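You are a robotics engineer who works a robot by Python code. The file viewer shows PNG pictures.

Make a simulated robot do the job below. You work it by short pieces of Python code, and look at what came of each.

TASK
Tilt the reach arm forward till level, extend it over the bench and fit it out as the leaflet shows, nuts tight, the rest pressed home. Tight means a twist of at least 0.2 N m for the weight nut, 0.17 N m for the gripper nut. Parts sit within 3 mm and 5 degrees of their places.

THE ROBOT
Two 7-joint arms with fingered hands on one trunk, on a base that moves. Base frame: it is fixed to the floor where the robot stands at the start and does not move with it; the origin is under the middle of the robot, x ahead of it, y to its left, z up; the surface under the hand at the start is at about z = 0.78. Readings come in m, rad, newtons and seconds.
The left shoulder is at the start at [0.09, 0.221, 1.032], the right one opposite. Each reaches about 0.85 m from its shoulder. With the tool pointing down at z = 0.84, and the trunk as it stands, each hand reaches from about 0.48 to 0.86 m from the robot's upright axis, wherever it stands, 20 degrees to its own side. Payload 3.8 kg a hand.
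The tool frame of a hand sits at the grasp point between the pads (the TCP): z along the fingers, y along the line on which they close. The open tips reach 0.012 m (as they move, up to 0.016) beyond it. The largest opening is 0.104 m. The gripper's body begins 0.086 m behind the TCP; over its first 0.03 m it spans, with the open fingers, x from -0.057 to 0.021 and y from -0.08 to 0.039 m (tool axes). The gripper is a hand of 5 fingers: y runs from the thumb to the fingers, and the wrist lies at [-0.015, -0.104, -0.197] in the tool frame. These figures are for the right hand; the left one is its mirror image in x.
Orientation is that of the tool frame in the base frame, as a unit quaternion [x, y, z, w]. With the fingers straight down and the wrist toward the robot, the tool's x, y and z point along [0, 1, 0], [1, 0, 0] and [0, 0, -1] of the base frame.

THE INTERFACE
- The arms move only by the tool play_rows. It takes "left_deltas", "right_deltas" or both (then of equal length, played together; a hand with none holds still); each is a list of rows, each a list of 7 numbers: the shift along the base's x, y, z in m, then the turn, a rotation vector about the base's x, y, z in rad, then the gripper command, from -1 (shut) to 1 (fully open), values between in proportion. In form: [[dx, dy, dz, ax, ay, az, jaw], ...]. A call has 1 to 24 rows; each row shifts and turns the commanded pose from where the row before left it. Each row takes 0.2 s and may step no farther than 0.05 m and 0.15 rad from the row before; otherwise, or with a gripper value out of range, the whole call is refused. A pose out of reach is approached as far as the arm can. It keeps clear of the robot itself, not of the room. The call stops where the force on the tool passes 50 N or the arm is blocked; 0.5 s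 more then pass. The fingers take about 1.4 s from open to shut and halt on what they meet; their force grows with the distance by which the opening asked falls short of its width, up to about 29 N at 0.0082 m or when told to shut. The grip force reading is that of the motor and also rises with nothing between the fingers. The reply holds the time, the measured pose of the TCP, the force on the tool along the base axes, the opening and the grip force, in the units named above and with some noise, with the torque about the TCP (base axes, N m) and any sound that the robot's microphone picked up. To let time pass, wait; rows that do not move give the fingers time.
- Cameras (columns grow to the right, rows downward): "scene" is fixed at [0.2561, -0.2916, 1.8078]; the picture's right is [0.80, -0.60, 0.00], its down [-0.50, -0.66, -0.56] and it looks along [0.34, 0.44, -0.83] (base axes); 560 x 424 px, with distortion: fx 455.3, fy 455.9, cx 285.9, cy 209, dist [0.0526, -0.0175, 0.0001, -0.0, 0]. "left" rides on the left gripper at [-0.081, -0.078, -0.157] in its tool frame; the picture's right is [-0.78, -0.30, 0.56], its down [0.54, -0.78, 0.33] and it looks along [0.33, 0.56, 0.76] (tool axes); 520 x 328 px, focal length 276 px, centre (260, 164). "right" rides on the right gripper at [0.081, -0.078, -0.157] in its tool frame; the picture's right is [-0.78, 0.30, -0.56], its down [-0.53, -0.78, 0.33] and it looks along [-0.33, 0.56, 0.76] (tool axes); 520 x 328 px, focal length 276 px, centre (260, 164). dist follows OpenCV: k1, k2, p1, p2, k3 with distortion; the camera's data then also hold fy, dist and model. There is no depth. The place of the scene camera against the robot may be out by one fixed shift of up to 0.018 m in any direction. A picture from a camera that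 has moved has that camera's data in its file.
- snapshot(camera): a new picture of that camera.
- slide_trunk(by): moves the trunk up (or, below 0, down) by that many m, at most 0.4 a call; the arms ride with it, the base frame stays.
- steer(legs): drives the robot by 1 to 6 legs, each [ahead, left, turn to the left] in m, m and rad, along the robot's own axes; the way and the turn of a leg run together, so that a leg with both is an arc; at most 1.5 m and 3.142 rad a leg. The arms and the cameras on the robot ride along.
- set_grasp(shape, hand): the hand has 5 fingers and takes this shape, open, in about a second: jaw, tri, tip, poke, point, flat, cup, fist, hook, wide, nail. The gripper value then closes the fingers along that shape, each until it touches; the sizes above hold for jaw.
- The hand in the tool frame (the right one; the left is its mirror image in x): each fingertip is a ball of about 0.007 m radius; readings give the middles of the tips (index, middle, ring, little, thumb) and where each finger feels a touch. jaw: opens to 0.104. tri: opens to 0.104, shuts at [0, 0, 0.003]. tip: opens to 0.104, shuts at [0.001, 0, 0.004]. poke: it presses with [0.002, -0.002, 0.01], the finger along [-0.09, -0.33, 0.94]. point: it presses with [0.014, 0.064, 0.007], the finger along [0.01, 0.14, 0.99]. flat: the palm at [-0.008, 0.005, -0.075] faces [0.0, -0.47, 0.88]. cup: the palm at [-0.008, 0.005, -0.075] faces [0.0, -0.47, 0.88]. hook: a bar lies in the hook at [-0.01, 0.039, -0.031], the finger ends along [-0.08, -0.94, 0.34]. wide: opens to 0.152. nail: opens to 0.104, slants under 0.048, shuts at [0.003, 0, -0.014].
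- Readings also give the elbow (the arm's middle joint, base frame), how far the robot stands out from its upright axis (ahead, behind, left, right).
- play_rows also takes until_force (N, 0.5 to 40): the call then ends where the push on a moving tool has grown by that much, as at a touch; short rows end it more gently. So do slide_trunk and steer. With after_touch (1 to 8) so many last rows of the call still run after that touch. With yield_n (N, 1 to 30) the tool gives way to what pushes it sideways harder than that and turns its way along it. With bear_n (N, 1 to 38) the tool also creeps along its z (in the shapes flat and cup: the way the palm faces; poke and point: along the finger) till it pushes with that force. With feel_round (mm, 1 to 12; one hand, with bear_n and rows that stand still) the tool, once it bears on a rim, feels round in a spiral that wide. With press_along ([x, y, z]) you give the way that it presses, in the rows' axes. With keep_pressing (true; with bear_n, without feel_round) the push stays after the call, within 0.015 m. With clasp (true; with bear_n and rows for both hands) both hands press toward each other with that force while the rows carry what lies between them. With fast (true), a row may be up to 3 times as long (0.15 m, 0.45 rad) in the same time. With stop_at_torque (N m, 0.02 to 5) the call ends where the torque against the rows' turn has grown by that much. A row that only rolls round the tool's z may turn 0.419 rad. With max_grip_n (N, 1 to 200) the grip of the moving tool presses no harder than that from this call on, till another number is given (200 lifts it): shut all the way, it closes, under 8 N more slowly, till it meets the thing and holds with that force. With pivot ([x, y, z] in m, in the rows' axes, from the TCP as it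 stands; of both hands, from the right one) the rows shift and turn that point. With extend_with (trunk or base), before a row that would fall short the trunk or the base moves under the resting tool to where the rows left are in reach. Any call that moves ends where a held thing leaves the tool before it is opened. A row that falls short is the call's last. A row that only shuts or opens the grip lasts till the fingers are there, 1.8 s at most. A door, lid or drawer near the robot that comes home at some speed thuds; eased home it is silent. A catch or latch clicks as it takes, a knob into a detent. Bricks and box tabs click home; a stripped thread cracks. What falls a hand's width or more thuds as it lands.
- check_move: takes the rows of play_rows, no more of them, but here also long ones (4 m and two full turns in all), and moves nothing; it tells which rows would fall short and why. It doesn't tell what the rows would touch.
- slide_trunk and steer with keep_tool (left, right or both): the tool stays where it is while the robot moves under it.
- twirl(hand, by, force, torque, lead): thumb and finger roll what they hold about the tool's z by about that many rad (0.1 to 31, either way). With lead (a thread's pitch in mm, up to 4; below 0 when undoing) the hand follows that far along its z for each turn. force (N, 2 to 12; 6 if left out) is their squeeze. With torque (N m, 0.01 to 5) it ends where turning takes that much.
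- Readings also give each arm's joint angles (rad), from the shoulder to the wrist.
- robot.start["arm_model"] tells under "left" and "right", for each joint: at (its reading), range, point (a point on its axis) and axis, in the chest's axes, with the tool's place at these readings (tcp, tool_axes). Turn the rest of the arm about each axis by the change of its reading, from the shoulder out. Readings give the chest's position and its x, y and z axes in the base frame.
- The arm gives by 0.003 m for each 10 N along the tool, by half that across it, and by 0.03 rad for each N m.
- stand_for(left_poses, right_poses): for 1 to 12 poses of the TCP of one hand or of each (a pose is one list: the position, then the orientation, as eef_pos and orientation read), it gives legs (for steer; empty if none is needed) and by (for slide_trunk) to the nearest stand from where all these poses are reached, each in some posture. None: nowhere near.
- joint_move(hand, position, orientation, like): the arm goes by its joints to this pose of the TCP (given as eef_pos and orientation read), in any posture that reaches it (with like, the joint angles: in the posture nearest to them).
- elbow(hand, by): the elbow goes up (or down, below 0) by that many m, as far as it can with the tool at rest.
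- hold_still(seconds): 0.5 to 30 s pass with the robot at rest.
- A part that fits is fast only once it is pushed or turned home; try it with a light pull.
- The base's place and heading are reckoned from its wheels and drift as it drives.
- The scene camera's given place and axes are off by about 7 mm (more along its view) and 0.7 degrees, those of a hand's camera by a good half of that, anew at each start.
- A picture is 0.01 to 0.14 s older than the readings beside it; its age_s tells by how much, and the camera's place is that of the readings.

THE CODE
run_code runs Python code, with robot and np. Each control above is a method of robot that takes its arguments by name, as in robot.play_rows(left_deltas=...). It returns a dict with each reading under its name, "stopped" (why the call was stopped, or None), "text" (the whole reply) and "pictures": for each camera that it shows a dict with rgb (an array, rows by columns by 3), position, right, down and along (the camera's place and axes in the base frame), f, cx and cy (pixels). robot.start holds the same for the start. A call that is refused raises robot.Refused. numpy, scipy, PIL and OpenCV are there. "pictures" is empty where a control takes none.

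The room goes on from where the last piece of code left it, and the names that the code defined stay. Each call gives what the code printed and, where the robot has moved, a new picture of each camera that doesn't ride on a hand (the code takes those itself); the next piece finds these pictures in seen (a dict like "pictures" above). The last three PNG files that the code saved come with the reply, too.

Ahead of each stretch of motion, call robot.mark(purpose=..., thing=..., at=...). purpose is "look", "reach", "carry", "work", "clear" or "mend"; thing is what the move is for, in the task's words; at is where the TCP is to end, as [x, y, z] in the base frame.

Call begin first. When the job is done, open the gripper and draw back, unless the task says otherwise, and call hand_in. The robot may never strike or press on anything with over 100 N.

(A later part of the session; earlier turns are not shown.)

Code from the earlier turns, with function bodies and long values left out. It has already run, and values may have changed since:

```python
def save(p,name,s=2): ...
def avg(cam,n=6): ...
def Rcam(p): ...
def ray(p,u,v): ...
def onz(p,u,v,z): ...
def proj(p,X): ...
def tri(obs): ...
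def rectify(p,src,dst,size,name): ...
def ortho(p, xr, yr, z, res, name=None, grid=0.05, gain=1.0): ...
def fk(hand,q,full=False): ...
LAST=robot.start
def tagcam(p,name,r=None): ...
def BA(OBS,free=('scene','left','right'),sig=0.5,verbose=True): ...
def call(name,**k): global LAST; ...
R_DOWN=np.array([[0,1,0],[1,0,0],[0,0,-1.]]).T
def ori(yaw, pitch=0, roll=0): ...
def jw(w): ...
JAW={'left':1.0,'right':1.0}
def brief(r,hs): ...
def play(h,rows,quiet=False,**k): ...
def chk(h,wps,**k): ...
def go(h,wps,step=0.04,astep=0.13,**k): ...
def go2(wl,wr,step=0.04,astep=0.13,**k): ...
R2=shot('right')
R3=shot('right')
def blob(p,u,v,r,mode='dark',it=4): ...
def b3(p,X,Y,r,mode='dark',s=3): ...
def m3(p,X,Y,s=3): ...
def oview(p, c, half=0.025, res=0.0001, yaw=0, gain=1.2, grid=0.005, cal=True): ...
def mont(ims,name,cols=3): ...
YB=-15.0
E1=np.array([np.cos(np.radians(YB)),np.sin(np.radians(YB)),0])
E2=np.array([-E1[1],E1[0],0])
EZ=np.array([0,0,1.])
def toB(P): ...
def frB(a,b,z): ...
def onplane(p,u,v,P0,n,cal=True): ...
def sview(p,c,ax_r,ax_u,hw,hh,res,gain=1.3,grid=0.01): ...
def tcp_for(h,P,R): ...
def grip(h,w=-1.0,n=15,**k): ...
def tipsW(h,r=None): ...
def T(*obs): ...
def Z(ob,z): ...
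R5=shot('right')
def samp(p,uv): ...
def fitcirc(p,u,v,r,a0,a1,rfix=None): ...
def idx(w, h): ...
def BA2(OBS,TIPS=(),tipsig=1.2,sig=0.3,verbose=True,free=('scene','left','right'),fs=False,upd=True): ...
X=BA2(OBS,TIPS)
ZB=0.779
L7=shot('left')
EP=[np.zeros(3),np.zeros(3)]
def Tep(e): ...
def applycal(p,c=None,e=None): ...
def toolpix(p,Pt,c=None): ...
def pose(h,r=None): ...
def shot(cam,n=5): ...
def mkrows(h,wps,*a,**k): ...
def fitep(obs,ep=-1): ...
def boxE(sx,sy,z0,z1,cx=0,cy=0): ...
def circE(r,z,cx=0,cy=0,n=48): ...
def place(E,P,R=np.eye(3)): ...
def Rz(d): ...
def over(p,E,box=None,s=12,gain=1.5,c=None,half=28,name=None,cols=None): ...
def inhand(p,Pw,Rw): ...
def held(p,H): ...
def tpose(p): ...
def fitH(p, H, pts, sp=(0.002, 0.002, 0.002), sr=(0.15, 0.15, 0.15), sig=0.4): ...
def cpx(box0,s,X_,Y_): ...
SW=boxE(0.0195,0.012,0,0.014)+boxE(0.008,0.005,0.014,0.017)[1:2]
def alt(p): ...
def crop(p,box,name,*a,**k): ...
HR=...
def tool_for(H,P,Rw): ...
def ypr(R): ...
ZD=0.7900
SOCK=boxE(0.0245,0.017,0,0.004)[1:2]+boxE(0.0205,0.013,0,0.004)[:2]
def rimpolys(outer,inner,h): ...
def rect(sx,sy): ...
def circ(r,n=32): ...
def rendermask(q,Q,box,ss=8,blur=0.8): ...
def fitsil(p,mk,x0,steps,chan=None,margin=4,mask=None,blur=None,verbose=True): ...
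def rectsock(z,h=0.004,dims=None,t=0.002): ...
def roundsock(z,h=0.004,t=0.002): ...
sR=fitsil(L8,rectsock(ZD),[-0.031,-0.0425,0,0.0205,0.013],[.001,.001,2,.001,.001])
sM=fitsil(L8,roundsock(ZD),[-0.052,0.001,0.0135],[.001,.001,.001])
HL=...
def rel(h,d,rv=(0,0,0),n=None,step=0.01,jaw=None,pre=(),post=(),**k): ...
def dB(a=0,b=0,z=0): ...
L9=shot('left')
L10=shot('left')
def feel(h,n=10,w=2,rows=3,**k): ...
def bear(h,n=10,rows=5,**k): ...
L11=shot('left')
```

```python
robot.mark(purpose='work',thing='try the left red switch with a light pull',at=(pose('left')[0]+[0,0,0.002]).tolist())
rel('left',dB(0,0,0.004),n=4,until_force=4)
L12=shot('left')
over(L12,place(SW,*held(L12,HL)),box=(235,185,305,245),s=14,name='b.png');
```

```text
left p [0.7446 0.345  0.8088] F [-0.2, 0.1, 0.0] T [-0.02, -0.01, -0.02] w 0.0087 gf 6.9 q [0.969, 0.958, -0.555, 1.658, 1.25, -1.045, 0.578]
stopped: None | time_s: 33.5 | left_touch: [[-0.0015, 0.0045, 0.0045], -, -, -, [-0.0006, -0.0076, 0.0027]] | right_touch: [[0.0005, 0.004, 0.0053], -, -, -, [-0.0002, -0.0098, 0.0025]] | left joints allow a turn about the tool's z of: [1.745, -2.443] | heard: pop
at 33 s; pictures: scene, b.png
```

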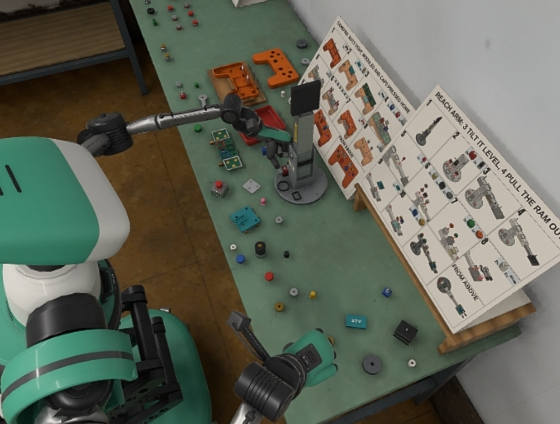

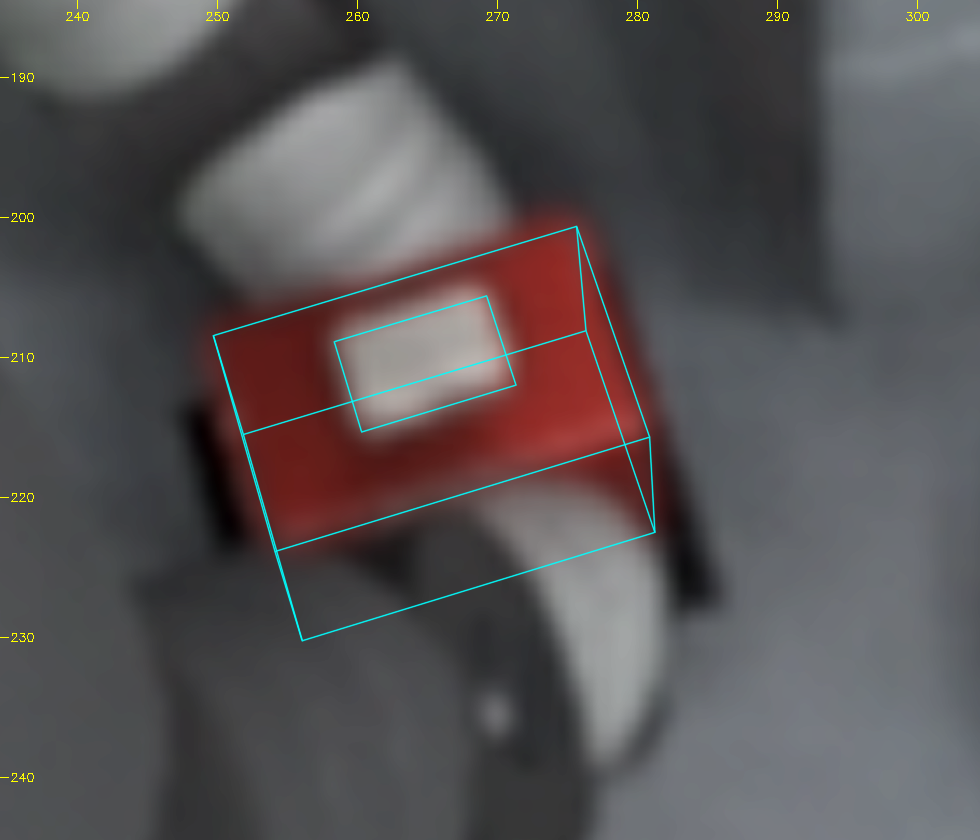

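```python
robot.mark(purpose='mend',thing='press the left red switch home again',at=(pose('left')[0]+[0,0,-0.006]).tolist())
j=JAW['left']
play('left',[[0,0,0.003,0,0,0,j],[0,0,0,0,0,0,j],[0,0,-0.002,0,0,0,j],[0,0,-0.002,0,0,0,j]])
bear('left',12,rows=7)
L13=shot('left')
over(L13,place(SW,*held(L13,HL)),box=(235,185,305,245),s=14,name='b.png');
```

```text
left p [0.7439 0.3443 0.8072] F [0.9, 0.3, -0.2] T [-0.01, -0.03, 0.0] w 0.0067 gf 6.2 q [0.967, 0.958, -0.553, 1.658, 1.25, -1.045, 0.578]
stopped: None | time_s: 34.6 | left_touch: [[-0.0013, 0.0047, 0.004], -, -, -, [-0.0004, -0.0077, 0.0027]] | right_touch: [[0.0015, 0.0034, 0.0056], -, -, -, [-0.0002, -0.0091, 0.0029]] | left joints allow a turn about the tool's z of: [1.745, -2.443]
left p [0.7445 0.3453 0.8033] F [-1.2, 1.1, 11.4] T [-0.01, 0.09, -0.03] w 0.0095 gf 13.8 q [0.955, 0.955, -0.552, 1.651, 1.25, -1.026, 0.565]
stopped: None | time_s: 36.2 | left_mean force: [-0.27, 0.3, 9.25] | left_touch: [[0.0005, 0.0058, 0.0051], -, -, -, [0.0001, -0.0112, 0.0053]] | right_mean force: [-0.06, 0.05, -0.27] | right_touch: [[0.0007, 0.0044, 0.0047], -, -, -, [0.0003, -0.0091, 0.0027]] | left joints allow a turn about the tool's z of: [1.745, -2.443] | heard: snap
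at 36 s; pictures: scene, b.png
```

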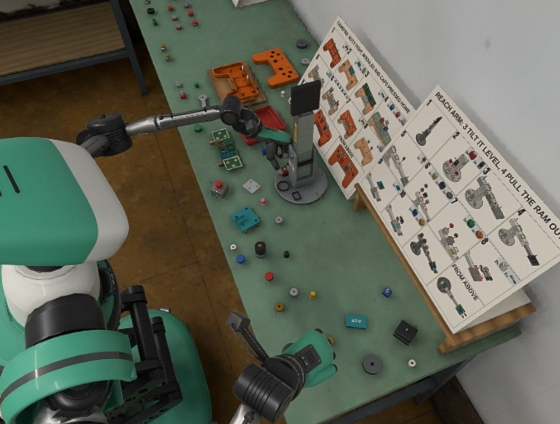

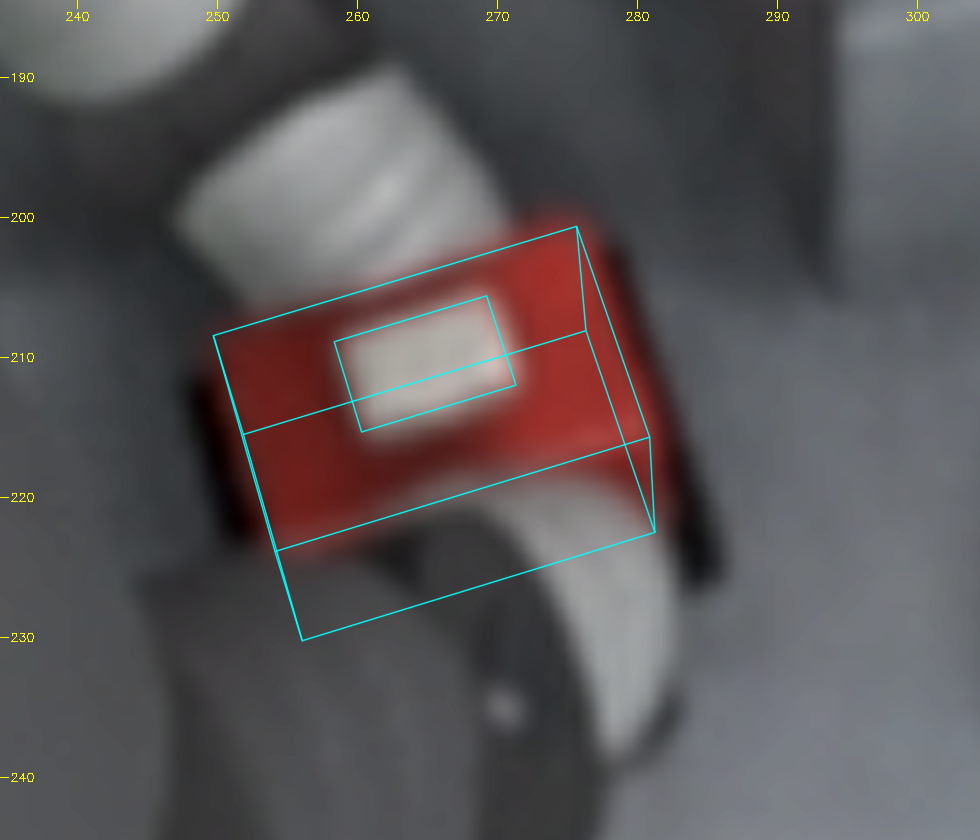

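```python
def meanF(h,r=None):
    r=r or LAST; return np.array(r.get(h+'_mean force',r[h+'_wrist_force']))
def heard(r=None):
    r=r or LAST; return [l for l in r['text'].split('\n') if l.startswith('heard')]
def pulltest(h,target=-1.2,maxn=8):
    F=meanF(h)[2] if LAST[h+'_wrist_force'][2]<3 else LAST[h+'_wrist_force'][2];tot=0
    for i in range(maxn):
        dz=max(0.0005,min(0.002,(F-0.0)*0.00022))
        j=JAW[h];r=play(h,[[0,0,dz,0,0,0,j]]+[[0,0,0,0,0,0,j]]*2,quiet=True);tot+=dz
        F=meanF(h)[2];print(round(tot,4),r[h+'_eef_pos'],meanF(h),r[h+'_wrist_force'],r[h+'_finger_force'],heard(r))
        if F<target or heard(r): break
robot.mark(purpose='work',thing='try the left red switch with a light pull',at=(pose('left')[0]+[0,0,0.001]).tolist())
pulltest('left',maxn=6)
```

```text
0.002 [0.7449, 0.3469, 0.8034] [-0.46  1.44  8.12] [0.4, 2.1, 8.7] 13.9 []
0.0038 [0.7448, 0.347, 0.8034] [ 0.37 -0.26  6.25] [0.2, -0.4, 6.9] 13.7 []
0.0052 [0.7447, 0.3468, 0.8035] [0.29 0.28 4.81] [0.3, 1.6, 4.6] 14.5 []
0.0062 [0.7445, 0.3469, 0.8035] [ 0.61 -0.56  3.56] [-0.2, -0.6, 3.3] 14.0 []
0.007 [0.7446, 0.3469, 0.8035] [ 0.54 -0.53  2.43] [0.7, -0.6, 2.4] 14.1 []
0.0075 [0.7444, 0.347, 0.8037] [ 1.45 -1.56  1.06] [1.3, -2.0, 1.2] 13.7 []
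at 40 s; pictures: scene
```

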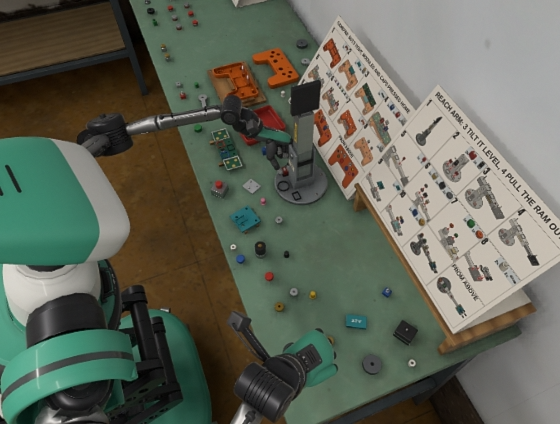

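```python
j=JAW['left'];r=play('left',[[0,0,0.0018,0,0,0,j]]+[[0,0,0,0,0,0,j]]*2)
```

```text
left p [0.7441 0.3452 0.8063] F [-0.6, -0.1, -0.2] T [0.01, 0.0, 0.02] w 0.0092 gf 12.1 q [0.96, 0.958, -0.55, 1.662, 1.244, -1.042, 0.578]
stopped: None | time_s: 41.9 | left_mean force: [-0.26, -0.73, -1.48] | left_touch: [[-0.0009, 0.0048, 0.0041], -, -, -, [-0.0007, -0.0081, 0.0024]] | right_mean force: [0.16, 0.19, -0.11] | right_touch: [[0.0008, 0.004, 0.0047], -, -, -, [0.0, -0.0094, 0.0027]] | left joints allow a turn about the tool's z of: [1.745, -2.443] | heard: pop
at 42 s; pictures: scene
```

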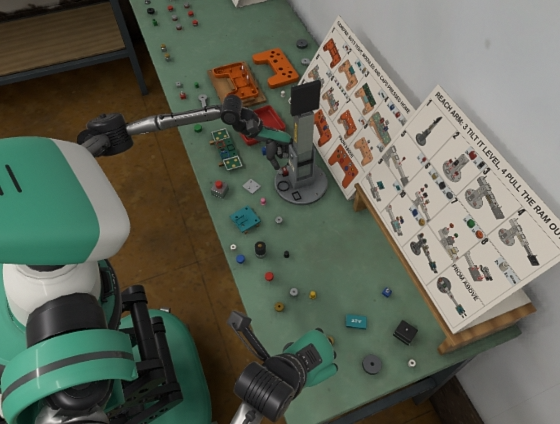

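```python
robot.mark(purpose='mend',thing='press the left red switch home again',at=(pose('left')[0]+[0,0,-0.003]).tolist())
j=JAW['left']
play('left',[[0,0,0.004,0,0,0,j],[0,0,0,0,0,0,j],[0,0,-0.002,0,0,0,j],[0,0,-0.001,0,0,0,j]],quiet=True)
feel('left',12,2)
r=play('left',[[0,0,0,0,0,0,j]]*3)
```

```text
left p [0.7446 0.3459 0.803 ] F [-2.2, -0.6, 3.3] T [0.03, 0.04, 0.04] w 0.0079 gf 13.9 q [0.958, 0.951, -0.545, 1.644, 1.26, -1.042, 0.555]
stopped: stopped in row 3 (left hand): it sank and bears again, or is held from two sides; the commanded pose is now the measured one | time_s: 44.8 | left_mean force: [-0.48, 0.66, 6.34] | left_touch: [[-0.0019, 0.0054, 0.0047], -, -, -, [-0.0012, -0.009, 0.0038]] | right_mean force: [-0.12, -0.29, -0.02] | right_touch: [[0.0014, 0.0048, 0.0049], -, -, -, [0.0007, -0.0094, 0.0033]] | left joints allow a turn about the tool's z of: [1.745, -2.443] | the left tool went since the first touch: [0.0006, 0.001, -0.0009] | heard: snap | stopped in row 3 (left hand): it sank and bears again, or is held from two sides; the commanded pose is now the measured one
left p [0.7446 0.3459 0.803 ] F [-3.4, -0.6, 3.2] T [0.01, 0.03, -0.01] w 0.0079 gf 14.8 q [0.958, 0.951, -0.546, 1.642, 1.26, -1.042, 0.553]
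stopped: None | time_s: 45.5 | left_mean force: [-2.27, 0.49, 2.73] | left_touch: [[-0.0022, 0.0057, 0.0052], -, -, -, [-0.0007, -0.0087, 0.0042]] | right_mean force: [-0.16, -0.1, -0.08] | right_touch: [[0.0013, 0.0039, 0.0051], -, -, -, [0.0012, -0.0087, 0.0035]] | left joints allow a turn about the tool's z of: [1.745, -2.443]
at 46 s; pictures: scene
```

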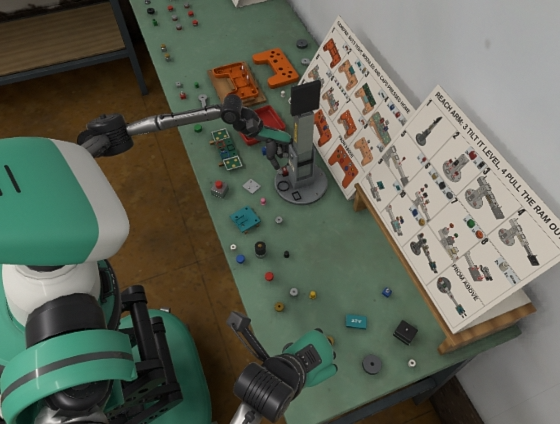

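```python
robot.mark(purpose='work',thing='try the left red switch with a light pull',at=(pose('left')[0]+[0,0,0.001]).tolist())
def pulltest(h,target=-0.7,maxn=8):
    F=meanF(h)[2];tot=0
    for i in range(maxn):
        dz=float(np.clip((F+0.5)*0.00035,0.0004,0.003))
        j=JAW[h];r=play(h,[[0,0,dz,0,0,0,j]]+[[0,0,0,0,0,0,j]]*2,quiet=True);tot+=dz
        F=meanF(h)[2];print(round(tot,4),r[h+'_eef_pos'],meanF(h),r[h+'_wrist_force'],r[h+'_finger_force'],heard(r))
        if F<target or heard(r): break
pulltest('left',maxn=6)
```

```text
0.0011 [0.7448, 0.3476, 0.8031] [-1.3  -0.22  1.03] [-2.0, 0.6, 1.7] 14.2 []
0.0017 [0.7448, 0.3476, 0.8032] [-0.9  -0.42 -0.41] [-1.0, 0.7, -1.4] 13.8 []
0.0021 [0.7448, 0.3476, 0.8033] [-1.    0.2  -1.52] [-0.4, 0.3, -0.5] 13.9 []
at 48 s; pictures: scene
```

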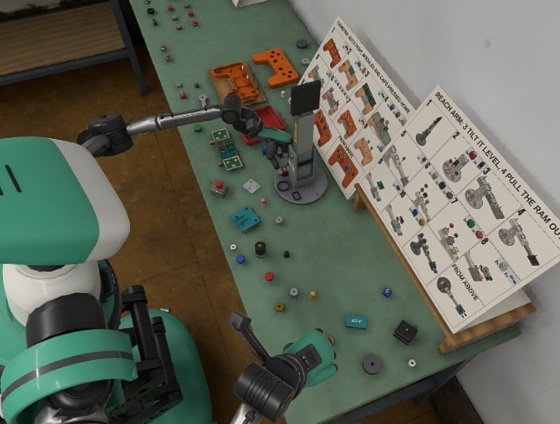

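```python
robot.mark(purpose='clear',thing='left red switch',at=frB(-0.12,0.16,0.95).tolist())
def opento(h,w,**k): return play(h,[[0,0,0,0,0,0,jw(w)]],**k)
opento('left',0.026)
p,R=pose('left')
robot.mark(purpose='carry',thing='red switch to the right socket',at=tool_for(HR,frB(-0.031,-0.0425,ZD),Rz(YB-90))[0].tolist())
Pt,Rt=tool_for(HR,frB(-0.040,-0.072,ZD+0.016),Rz(YB-90))
wl=[(p+dB(-0.004,0.012,0.022),),(p+dB(-0.03,0.05,0.06),),(frB(-0.11,0.15,0.94),ori(YB,0,-30),jw(0.05))]
wr=[(frB(-0.11,-0.2,0.90),Rt),(Pt+dB(-0.015,-0.015,0.025),),(Pt,)]
chk('right',wr)
rel('left',dB(-0.003,0.010,0.020),n=2,quiet=True)
go2(wl[1:],wr,step=0.038)
R11=shot('right');L14=shot('left');save(R11,'a.png',3);save(L14,'c.png',2)
over(R11,place(SW,*held(R11,HR))+place(SOCK,frB(-0.031,-0.0425,ZD),Rz(YB+90)),box=(180,170,280,250),s=14,name='b.png');
```

```text
left p [0.7454 0.3453 0.8046] F [0.0, -0.9, 1.6] T [0.01, -0.02, 0.0] w 0.0253 gf 0.0 q [0.96, 0.951, -0.545, 1.644, 1.26, -1.045, 0.555]
stopped: None | time_s: 49.3 | left_mean force: [-0.72, 0.13, 0.15] | left_touch: [[0.0051, 0.0207, 0.0115], -, -, -, -] | right_mean force: [0.01, 0.16, -0.08] | right_touch: [[0.0013, 0.0039, 0.0051], -, -, -, [-0.0002, -0.0094, 0.0026]] | left joints allow a turn about the tool's z of: [1.571, -2.443]
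right 13 rows: every row is in reach
right fingertips at the last pose, as now bent (base frame): [[0.712, 0.231, 0.817], [0.693, 0.21, 0.876], [0.685, 0.195, 0.879], [0.679, 0.183, 0.88], [0.69, 0.236, 0.818]]
left p [0.6937 0.4645 0.9407] F [-0.5, 0.2, -0.4] T [0.0, 0.01, 0.03] w 0.048 gf 0.1 q [0.77, 1.403, -0.18, 1.782, 1.747, -1.138, 0.414]
right p [0.7039 0.2281 0.8206] F [0.9, 0.0, 0.3] T [0.01, 0.03, 0.01] w 0.0018 gf 15.4 q [1.534, 0.11, -1.258, 1.408, 0.621, -1.368, 1.365]
stopped: None | time_s: 53.7 | right_touch: [[0.0009, 0.0037, 0.0046], -, -, -, [-0.0001, -0.0094, 0.0031]] | left joints allow a turn about the tool's z of: [1.745, -2.618] | right joints allow a turn about the tool's z of: [1.047, -1.92]
at 54 s; pictures: scene, a.png, c.png, b.png
```

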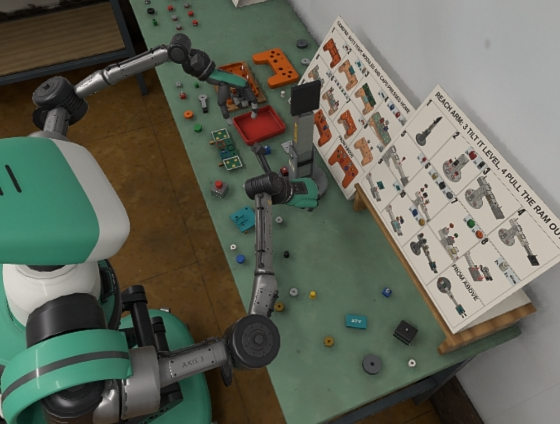

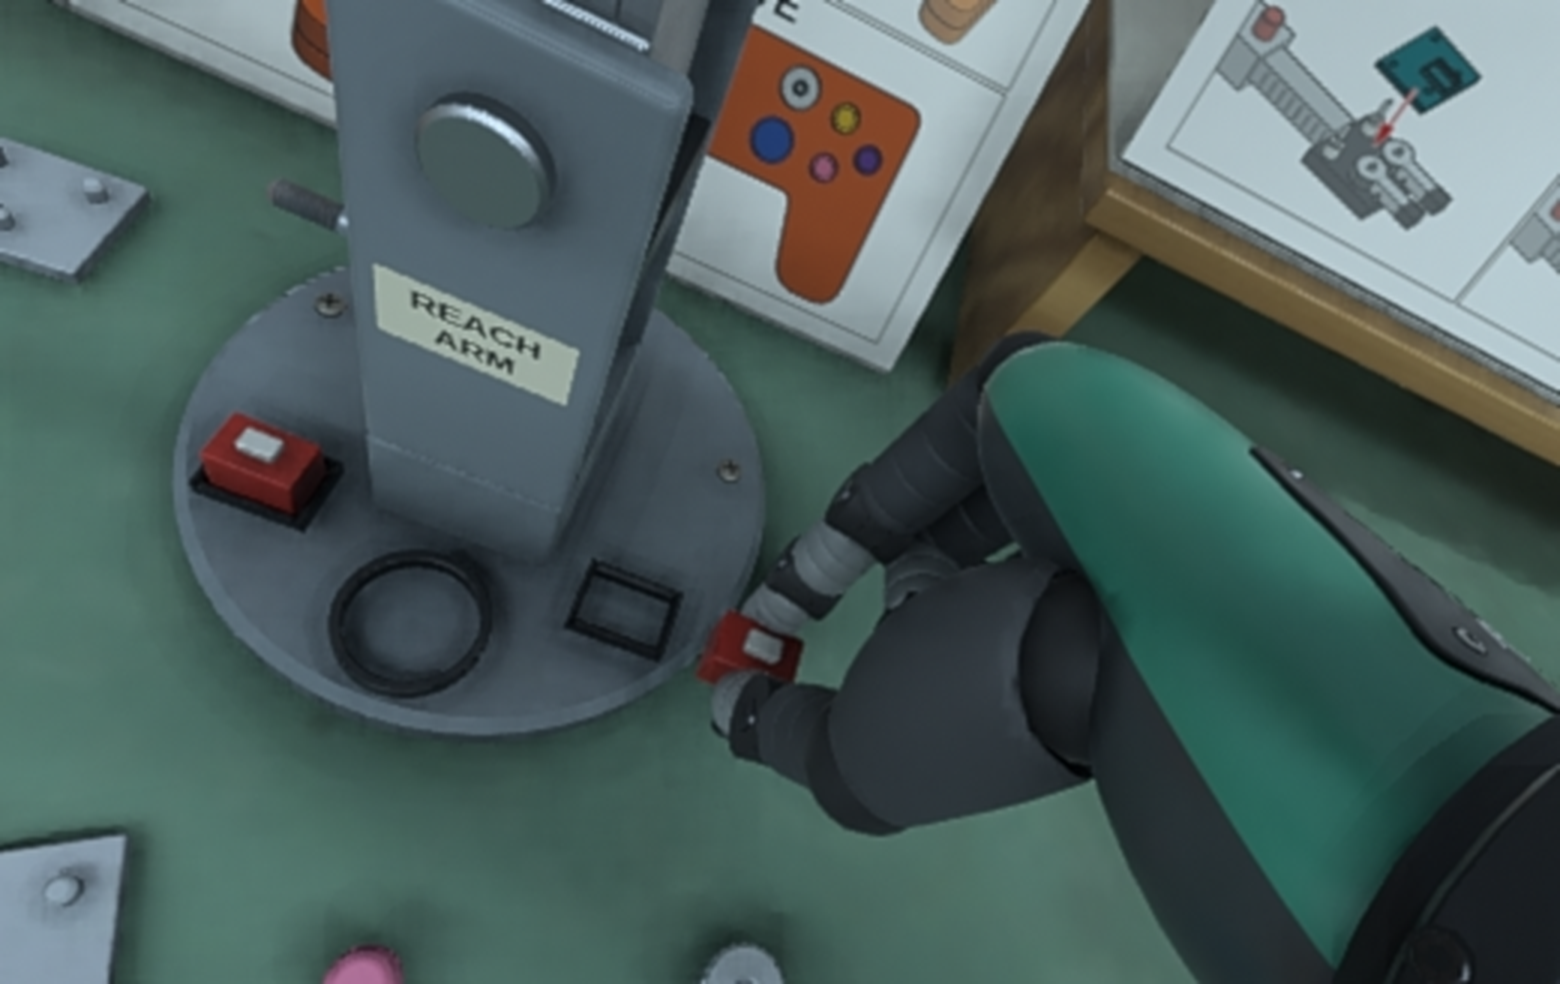

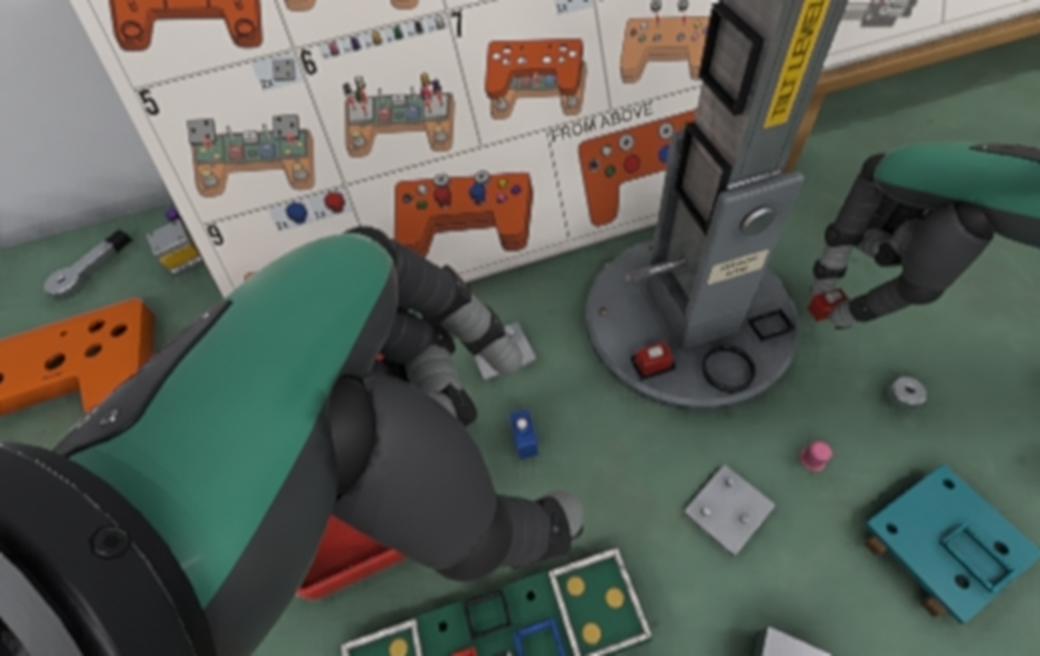

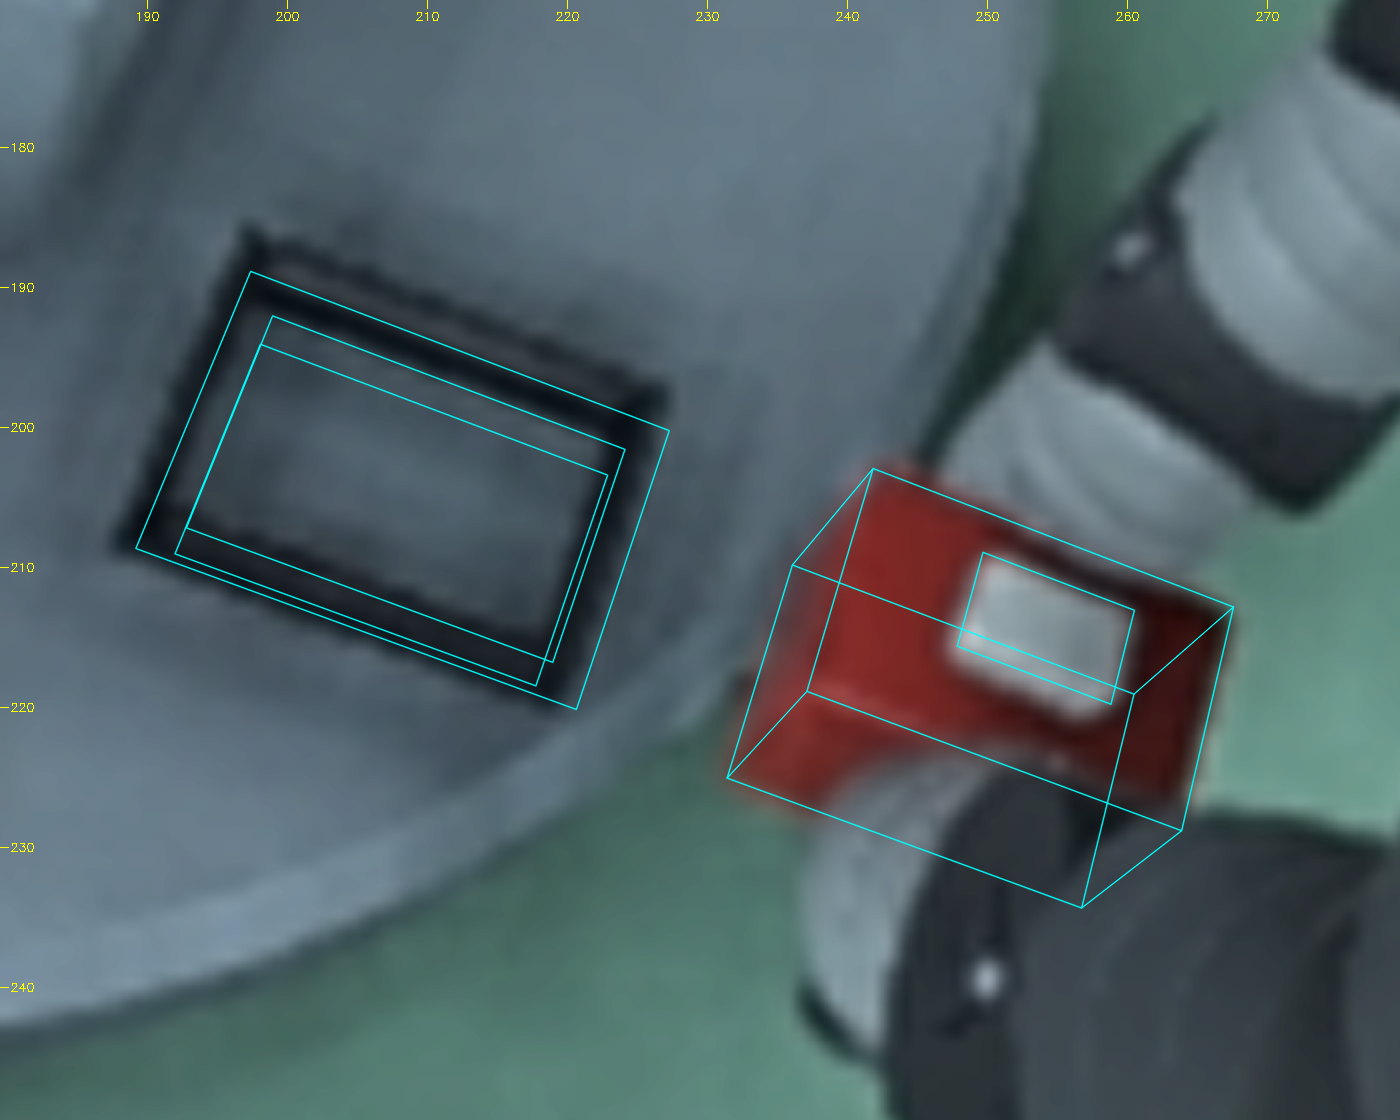

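```python
ZD=0.791
sR3=fitsil(R11,rectsock(ZD),[-0.030,-0.042,0,0.021,0.0135],[.001,.001,2,.001,.001],mask=lambda u,v:(u<232-(v-200)*0.3))
sM3=fitsil(R11,roundsock(ZD),sM,[.001,.001,.001])
Ph,Rh=held(R11,HR);print(toB(Ph),ypr(Rh@R_DOWN))
PL=frB(sR3[0],sR3[1]+0.088,ZD)
over(R11,place(SW,PL,Rz(YB+90))+place(SOCK[:1],PL,Rz(YB+90)),s=12,half=32,name='b.png')
crop(R11,(380,0,520,110),'c.png',9,gain=1.3);
```

```text
fit [-0.02991 -0.04156 -0.13354  0.02078  0.01389] cost 6.78
fit [-0.05002  0.00231  0.0146 ] cost 10.55
[-0.03877485 -0.07130063  0.80595066] [-90.   -0.2  -0. ]
at 54 s; pictures: b.png, c.png
```

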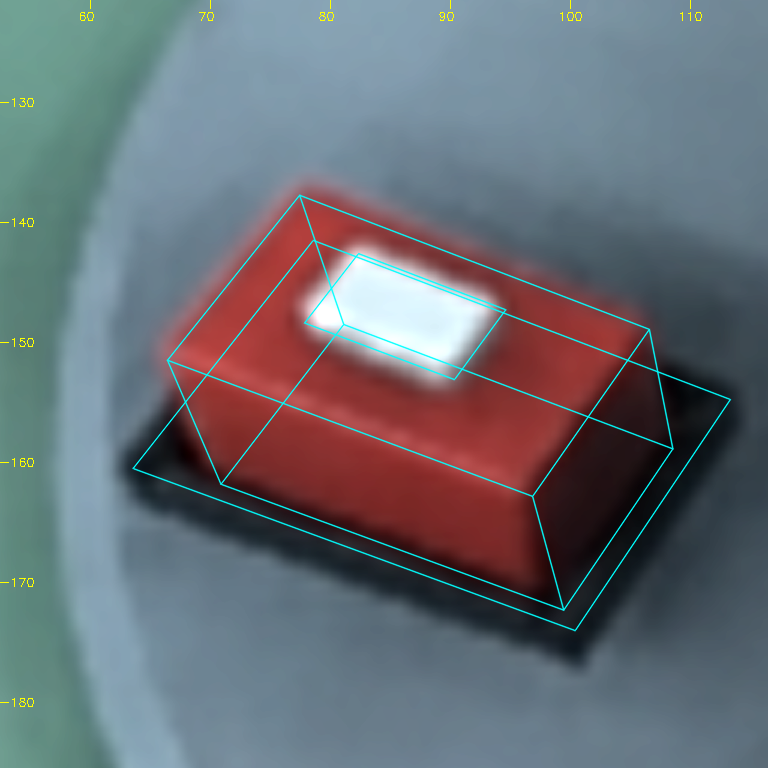

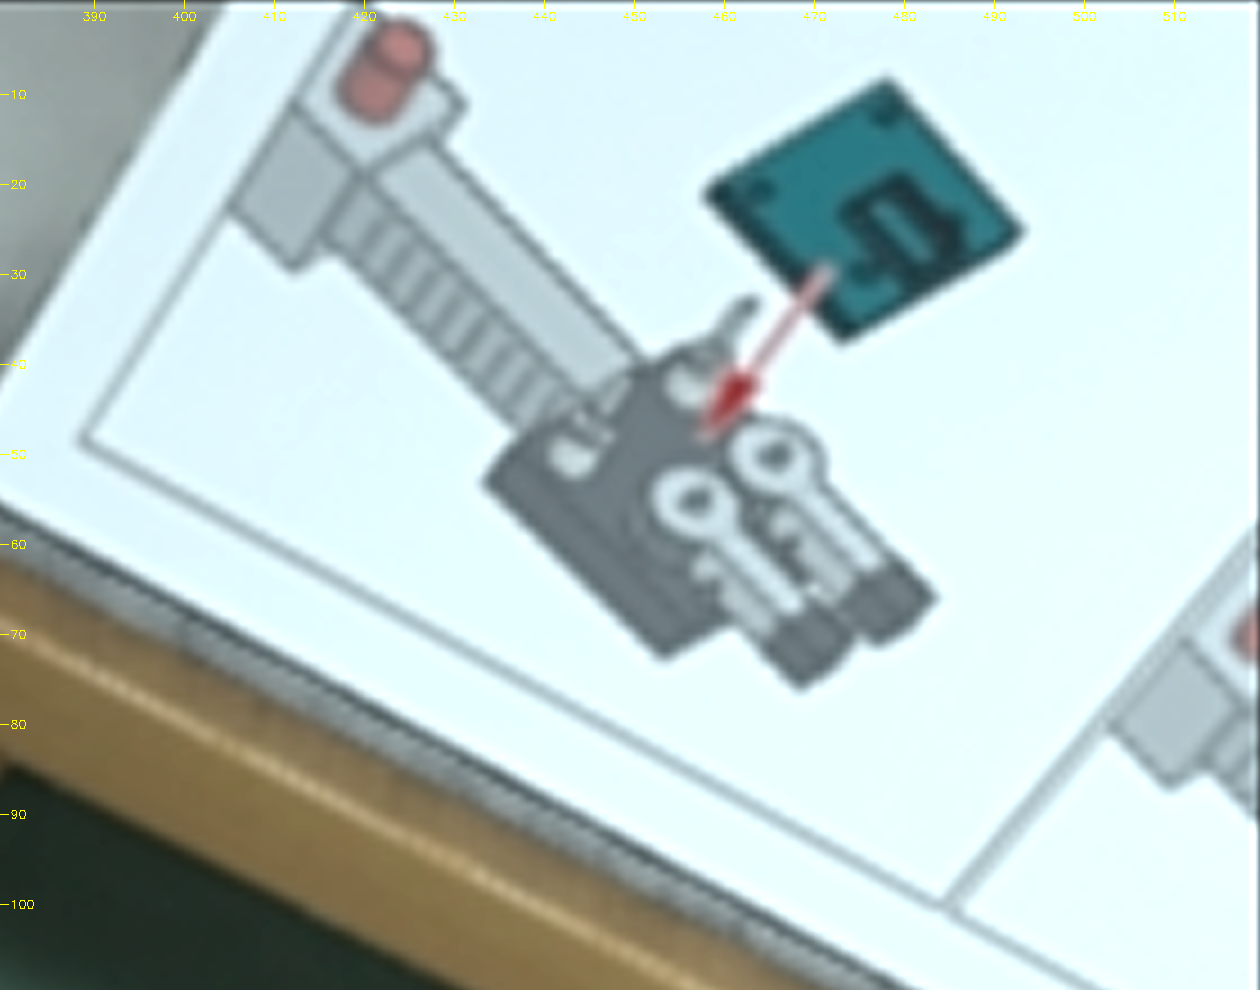

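```python
rel('right',dB(0.009,0.0297,-0.008),n=4)
R12=shot('right')
sM4=fitsil(R12,roundsock(ZD),sM3,[.001,.001,.001])
Ph,Rh=held(R12,HR);tg=frB(sR3[0]+sM4[0]-sM3[0],sR3[1]+sM4[1]-sM3[1],ZD);print(toB(Ph),toB(tg),ypr(Rh@R_DOWN))
over(R12,place(SW,Ph,Rh)+place(SOCK,tg,Rz(YB+90)),box=(215,185,285,245),s=14,name='b.png');
```

```text
right p [0.7185 0.2568 0.8126] F [-0.2, -0.2, 0.2] T [-0.02, 0.0, 0.01] w 0.0018 gf 15.5 q [1.552, 0.0, -1.286, 1.262, 0.614, -1.319, 1.368]
stopped: None | time_s: 55.4 | right_touch: [[0.0006, 0.0038, 0.0048], -, -, -, [0.0001, -0.0086, 0.0041]] | right joints allow a turn about the tool's z of: [0.873, -1.745]
fit [-0.0498   0.00234  0.01454] cost 9.76
[-0.03156439 -0.04055351  0.79762294] [-0.02968669 -0.04152537  0.791     ] [-90.2  -0.2  -0.1]
at 55 s; pictures: scene, b.png
```

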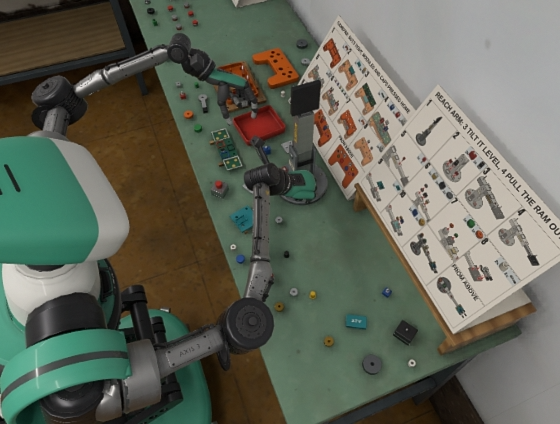

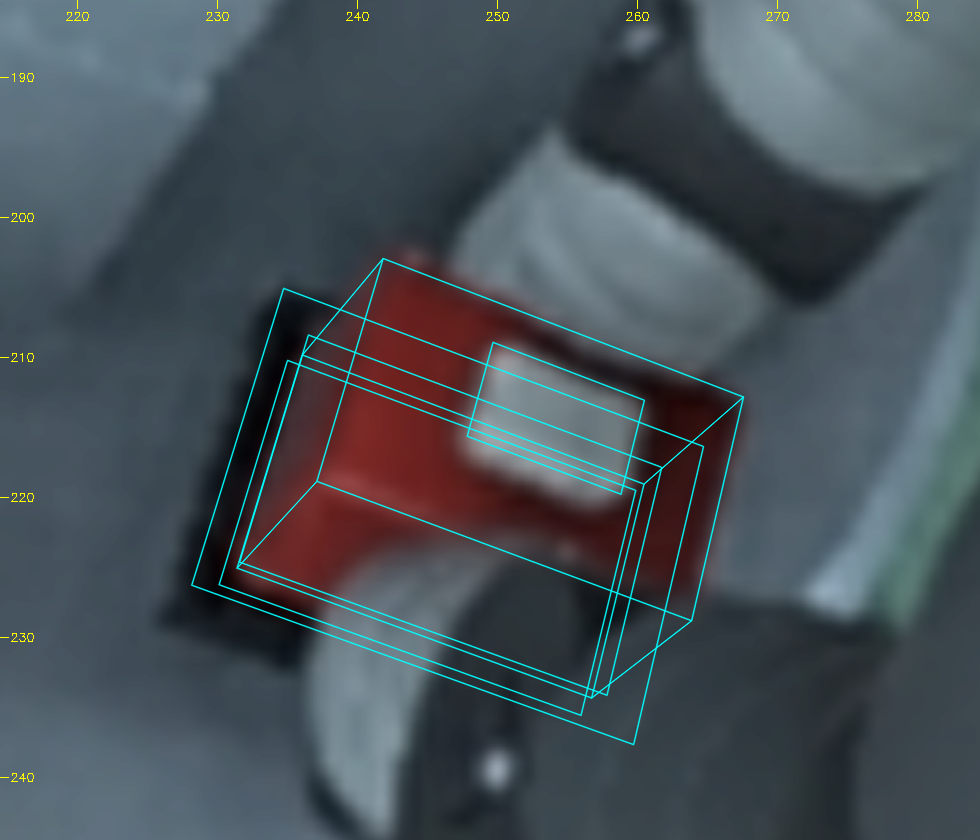

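```python
robot.mark(purpose='work',thing='press the red switch into the right socket',at=(pose('right')[0]+[0,0,-0.007]).tolist())
rel('right',dB(0.0014,-0.0007,-0.0015),n=1,quiet=True)
feel('right',10,2)
R13=shot('right');Ph,Rh=held(R13,HR);print(toB(Ph))
over(R13,place(SW,Ph,Rh),box=(215,185,285,245),s=14,name='b.png');
```

```text
right p [0.7199 0.2543 0.8056] F [1.5, 1.2, 2.2] T [-0.01, 0.01, -0.02] w 0.0019 gf 14.8 q [1.536, 0.005, -1.288, 1.26, 0.597, -1.3, 1.368]
stopped: stopped in row 3 (right hand): it sank and bears again, or is held from two sides; the commanded pose is now the measured one | time_s: 59.0 | left_mean force: [-0.12, 0.08, 0.04] | right_mean force: [-0.16, 0.57, 5.25] | right_touch: [[0.0015, 0.0041, 0.0049], -, -, -, [-0.0003, -0.0089, 0.0043]] | right joints allow a turn about the tool's z of: [0.873, -1.745] | the right tool went since the first touch: [0.0002, -0.0003, -0.0005] | heard: snap | stopped in row 3 (right hand): it sank and bears again, or is held from two sides; the commanded pose is now the measured one
[-0.02820065 -0.04124542  0.79079172]
at 59 s; pictures: scene, b.png
```

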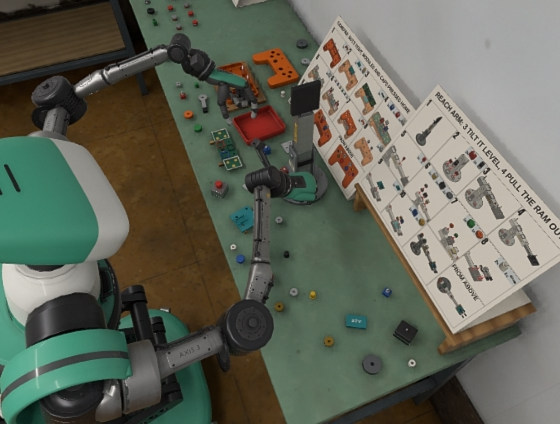

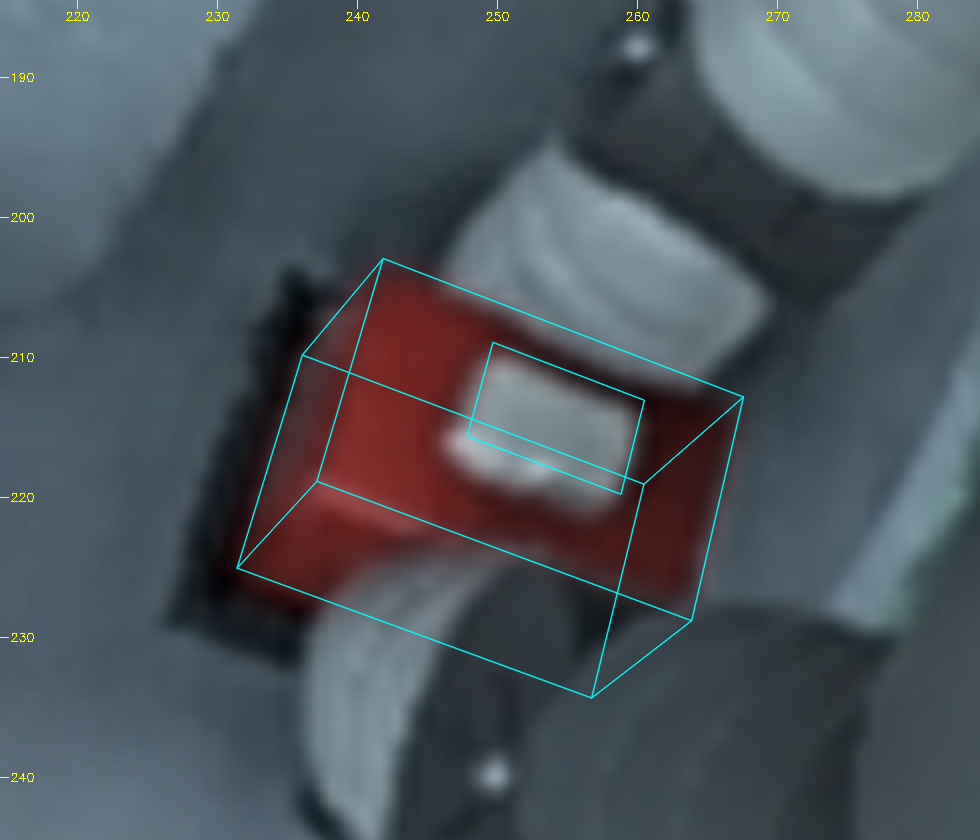

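```python
robot.mark(purpose='work',thing='try the right red switch with a light pull',at=(pose('right')[0]+[0,0,0.001]).tolist())
def pulltest(h,target=-0.6,maxn=5,F=None):
    F=LAST[h+'_wrist_force'][2] if F is None else F;tot=0
    for i in range(maxn):
        dz=float(np.clip((F+0.9)*0.00035,0.0004,0.004))
        j=JAW[h];r=play(h,[[0,0,dz,0,0,0,j]]+[[0,0,0,0,0,0,j]]*2,quiet=True);tot+=dz
        F=meanF(h)[2];print(round(tot,4),r[h+'_eef_pos'],meanF(h),r[h+'_wrist_force'],r[h+'_finger_force'],heard(r))
        if F<target or heard(r): break
pulltest('right')
mo=X['motor'].copy();print(toB(mo))
def cylE(r,z0,z1): return circE(r,z0)+circE(r,z1)
MOT=cylE(0.014,0,0.012)+circE(0.0135,0.038)+circE(0.004,0.042)
mont([over(p,place(MOT,np.r_[mo[:2],ZB]),s=9,half=30) for p in [L7,R2,R3,R5]],'a.png',2)
```

```text
0.0011 [0.7206, 0.2561, 0.8057] [-0.2   0.22  1.16] [-1.0, 0.9, 2.0] 15.3 []
0.0018 [0.7207, 0.2562, 0.8059] [-0.76  0.1  -0.38] [-1.7, 0.8, -0.6] 15.0 []
0.0022 [0.7207, 0.2562, 0.8059] [-1.07 -0.35 -0.7 ] [-1.2, 0.3, -1.6] 15.0 []
[-0.18021819 -0.16577683  0.82084158]
at 61 s; pictures: scene, a.png
```

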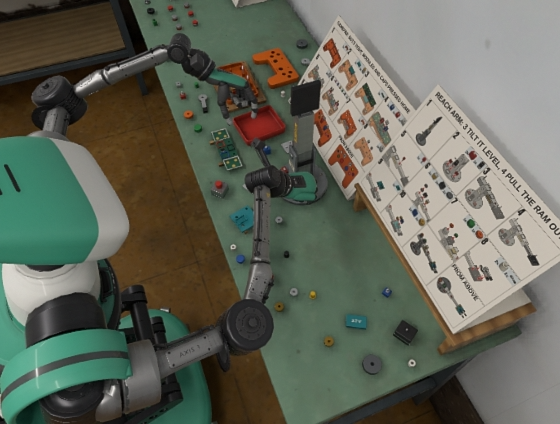

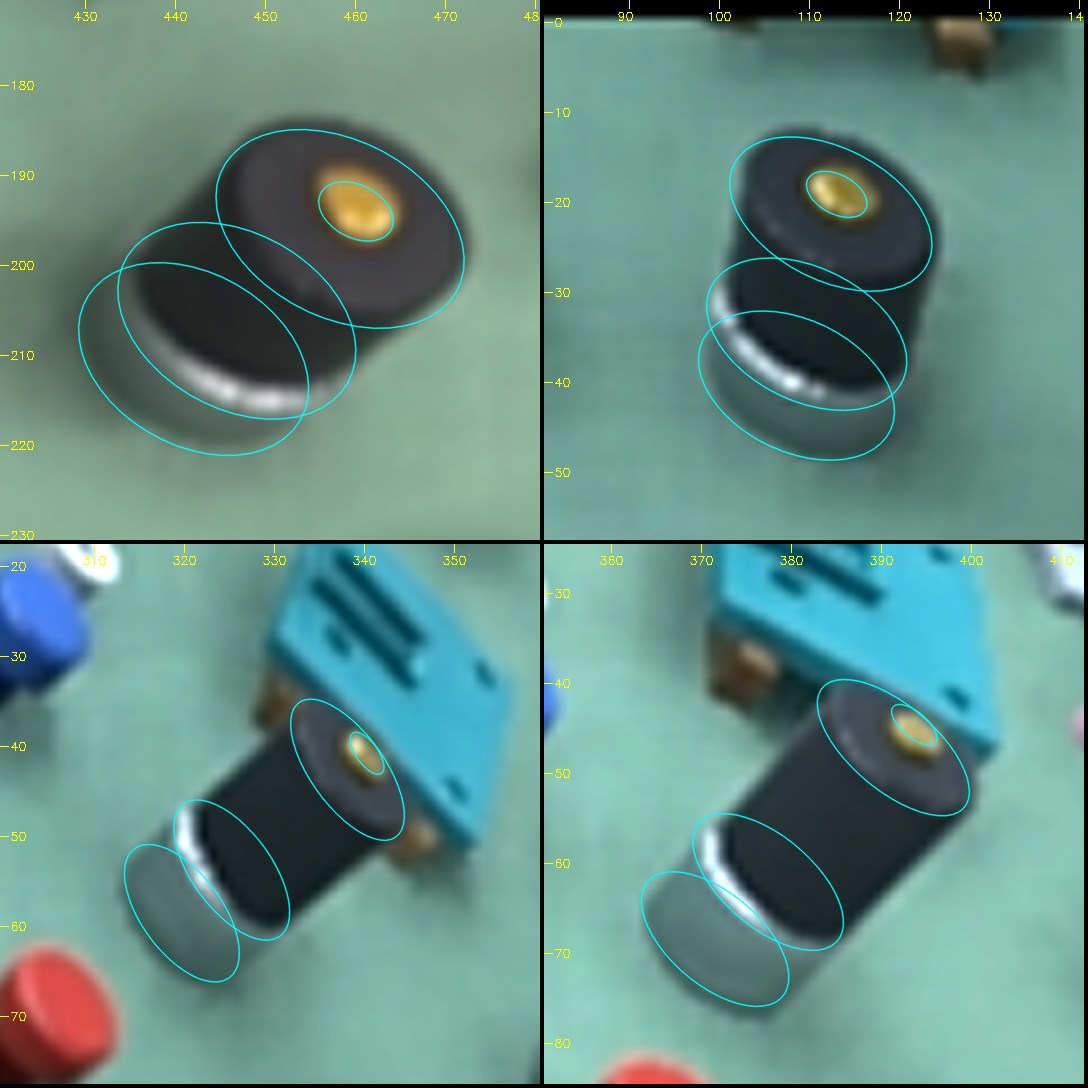

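```python
robot.mark(purpose='clear',thing='right red switch',at=(pose('right')[0]+dB(-0.01,-0.015,0.04)).tolist())
opento('right',0.024,quiet=True);print(heard())
p,R=pose('right')
Rm=ori(YB+75,0,-35);Pm=tcp_for('right',[mo[0],mo[1],ZB+0.030],Rm)
w=[(p+dB(-0.002,-0.006,0.022),),(p+dB(-0.035,-0.04,0.06),ori(YB+15,0,5),jw(0.04)),(Pm+dB(0,0,0.05),Rm,jw(0.054)),(Pm+dB(0,0,0.035),)]
chk('right',w+[(Pm,)])
```

```text
[]
right 16 rows: every row is in reach
right fingertips at the last pose, as now bent (base frame): [[0.555, 0.197, 0.809], [0.522, 0.188, 0.86], [0.529, 0.182, 0.874], [0.534, 0.177, 0.885], [0.534, 0.163, 0.81]]
at 63 s; pictures: scene
```

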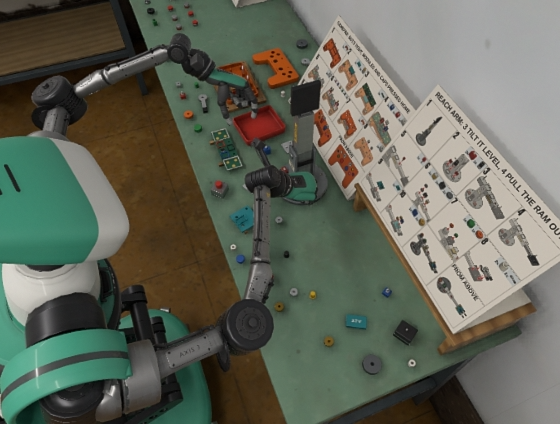

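```python
Rp=ori(YB+85,0,-35);Pp=tcp_for('right',frB(-0.05,0.002,ZD+0.030),Rp)
r=chk('right',w+[(Pm,),(Pp+dB(0,0,0.03),Rp),(Pp,)])
if 'every row' in r['text']:
    robot.mark(purpose='reach',thing='black motor',at=Pm.tolist())
    rel('right',dB(-0.002,-0.005,0.02),n=2,quiet=True)
    go('right',w[1:],step=0.035)
    R14=shot('right');save(R14,'a.png',3)
    MOT=cylE(0.014,0,0.012)+circE(0.0137,0.040)+circE(0.004,0.042)
    over(R14,place(MOT,np.r_[mo[:2],ZB]),s=9,half=45,name='b.png');
```

```text
right 22 rows: every row is in reach
right fingertips at the last pose, as now bent (base frame): [[0.72, 0.327, 0.821], [0.689, 0.313, 0.871], [0.698, 0.308, 0.885], [0.703, 0.303, 0.897], [0.706, 0.29, 0.822]]
right p [0.5414 0.1804 0.8481] F [-0.1, 0.6, -0.1] T [-0.03, 0.01, 0.02] w 0.0531 gf 0.0 q [1.674, 0.621, -1.464, 2.251, 0.728, -1.196, 0.211]
stopped: None | time_s: 66.7 | right joints allow a turn about the tool's z of: [2.094, -3.491]
at 67 s; pictures: scene, a.png, b.png
```

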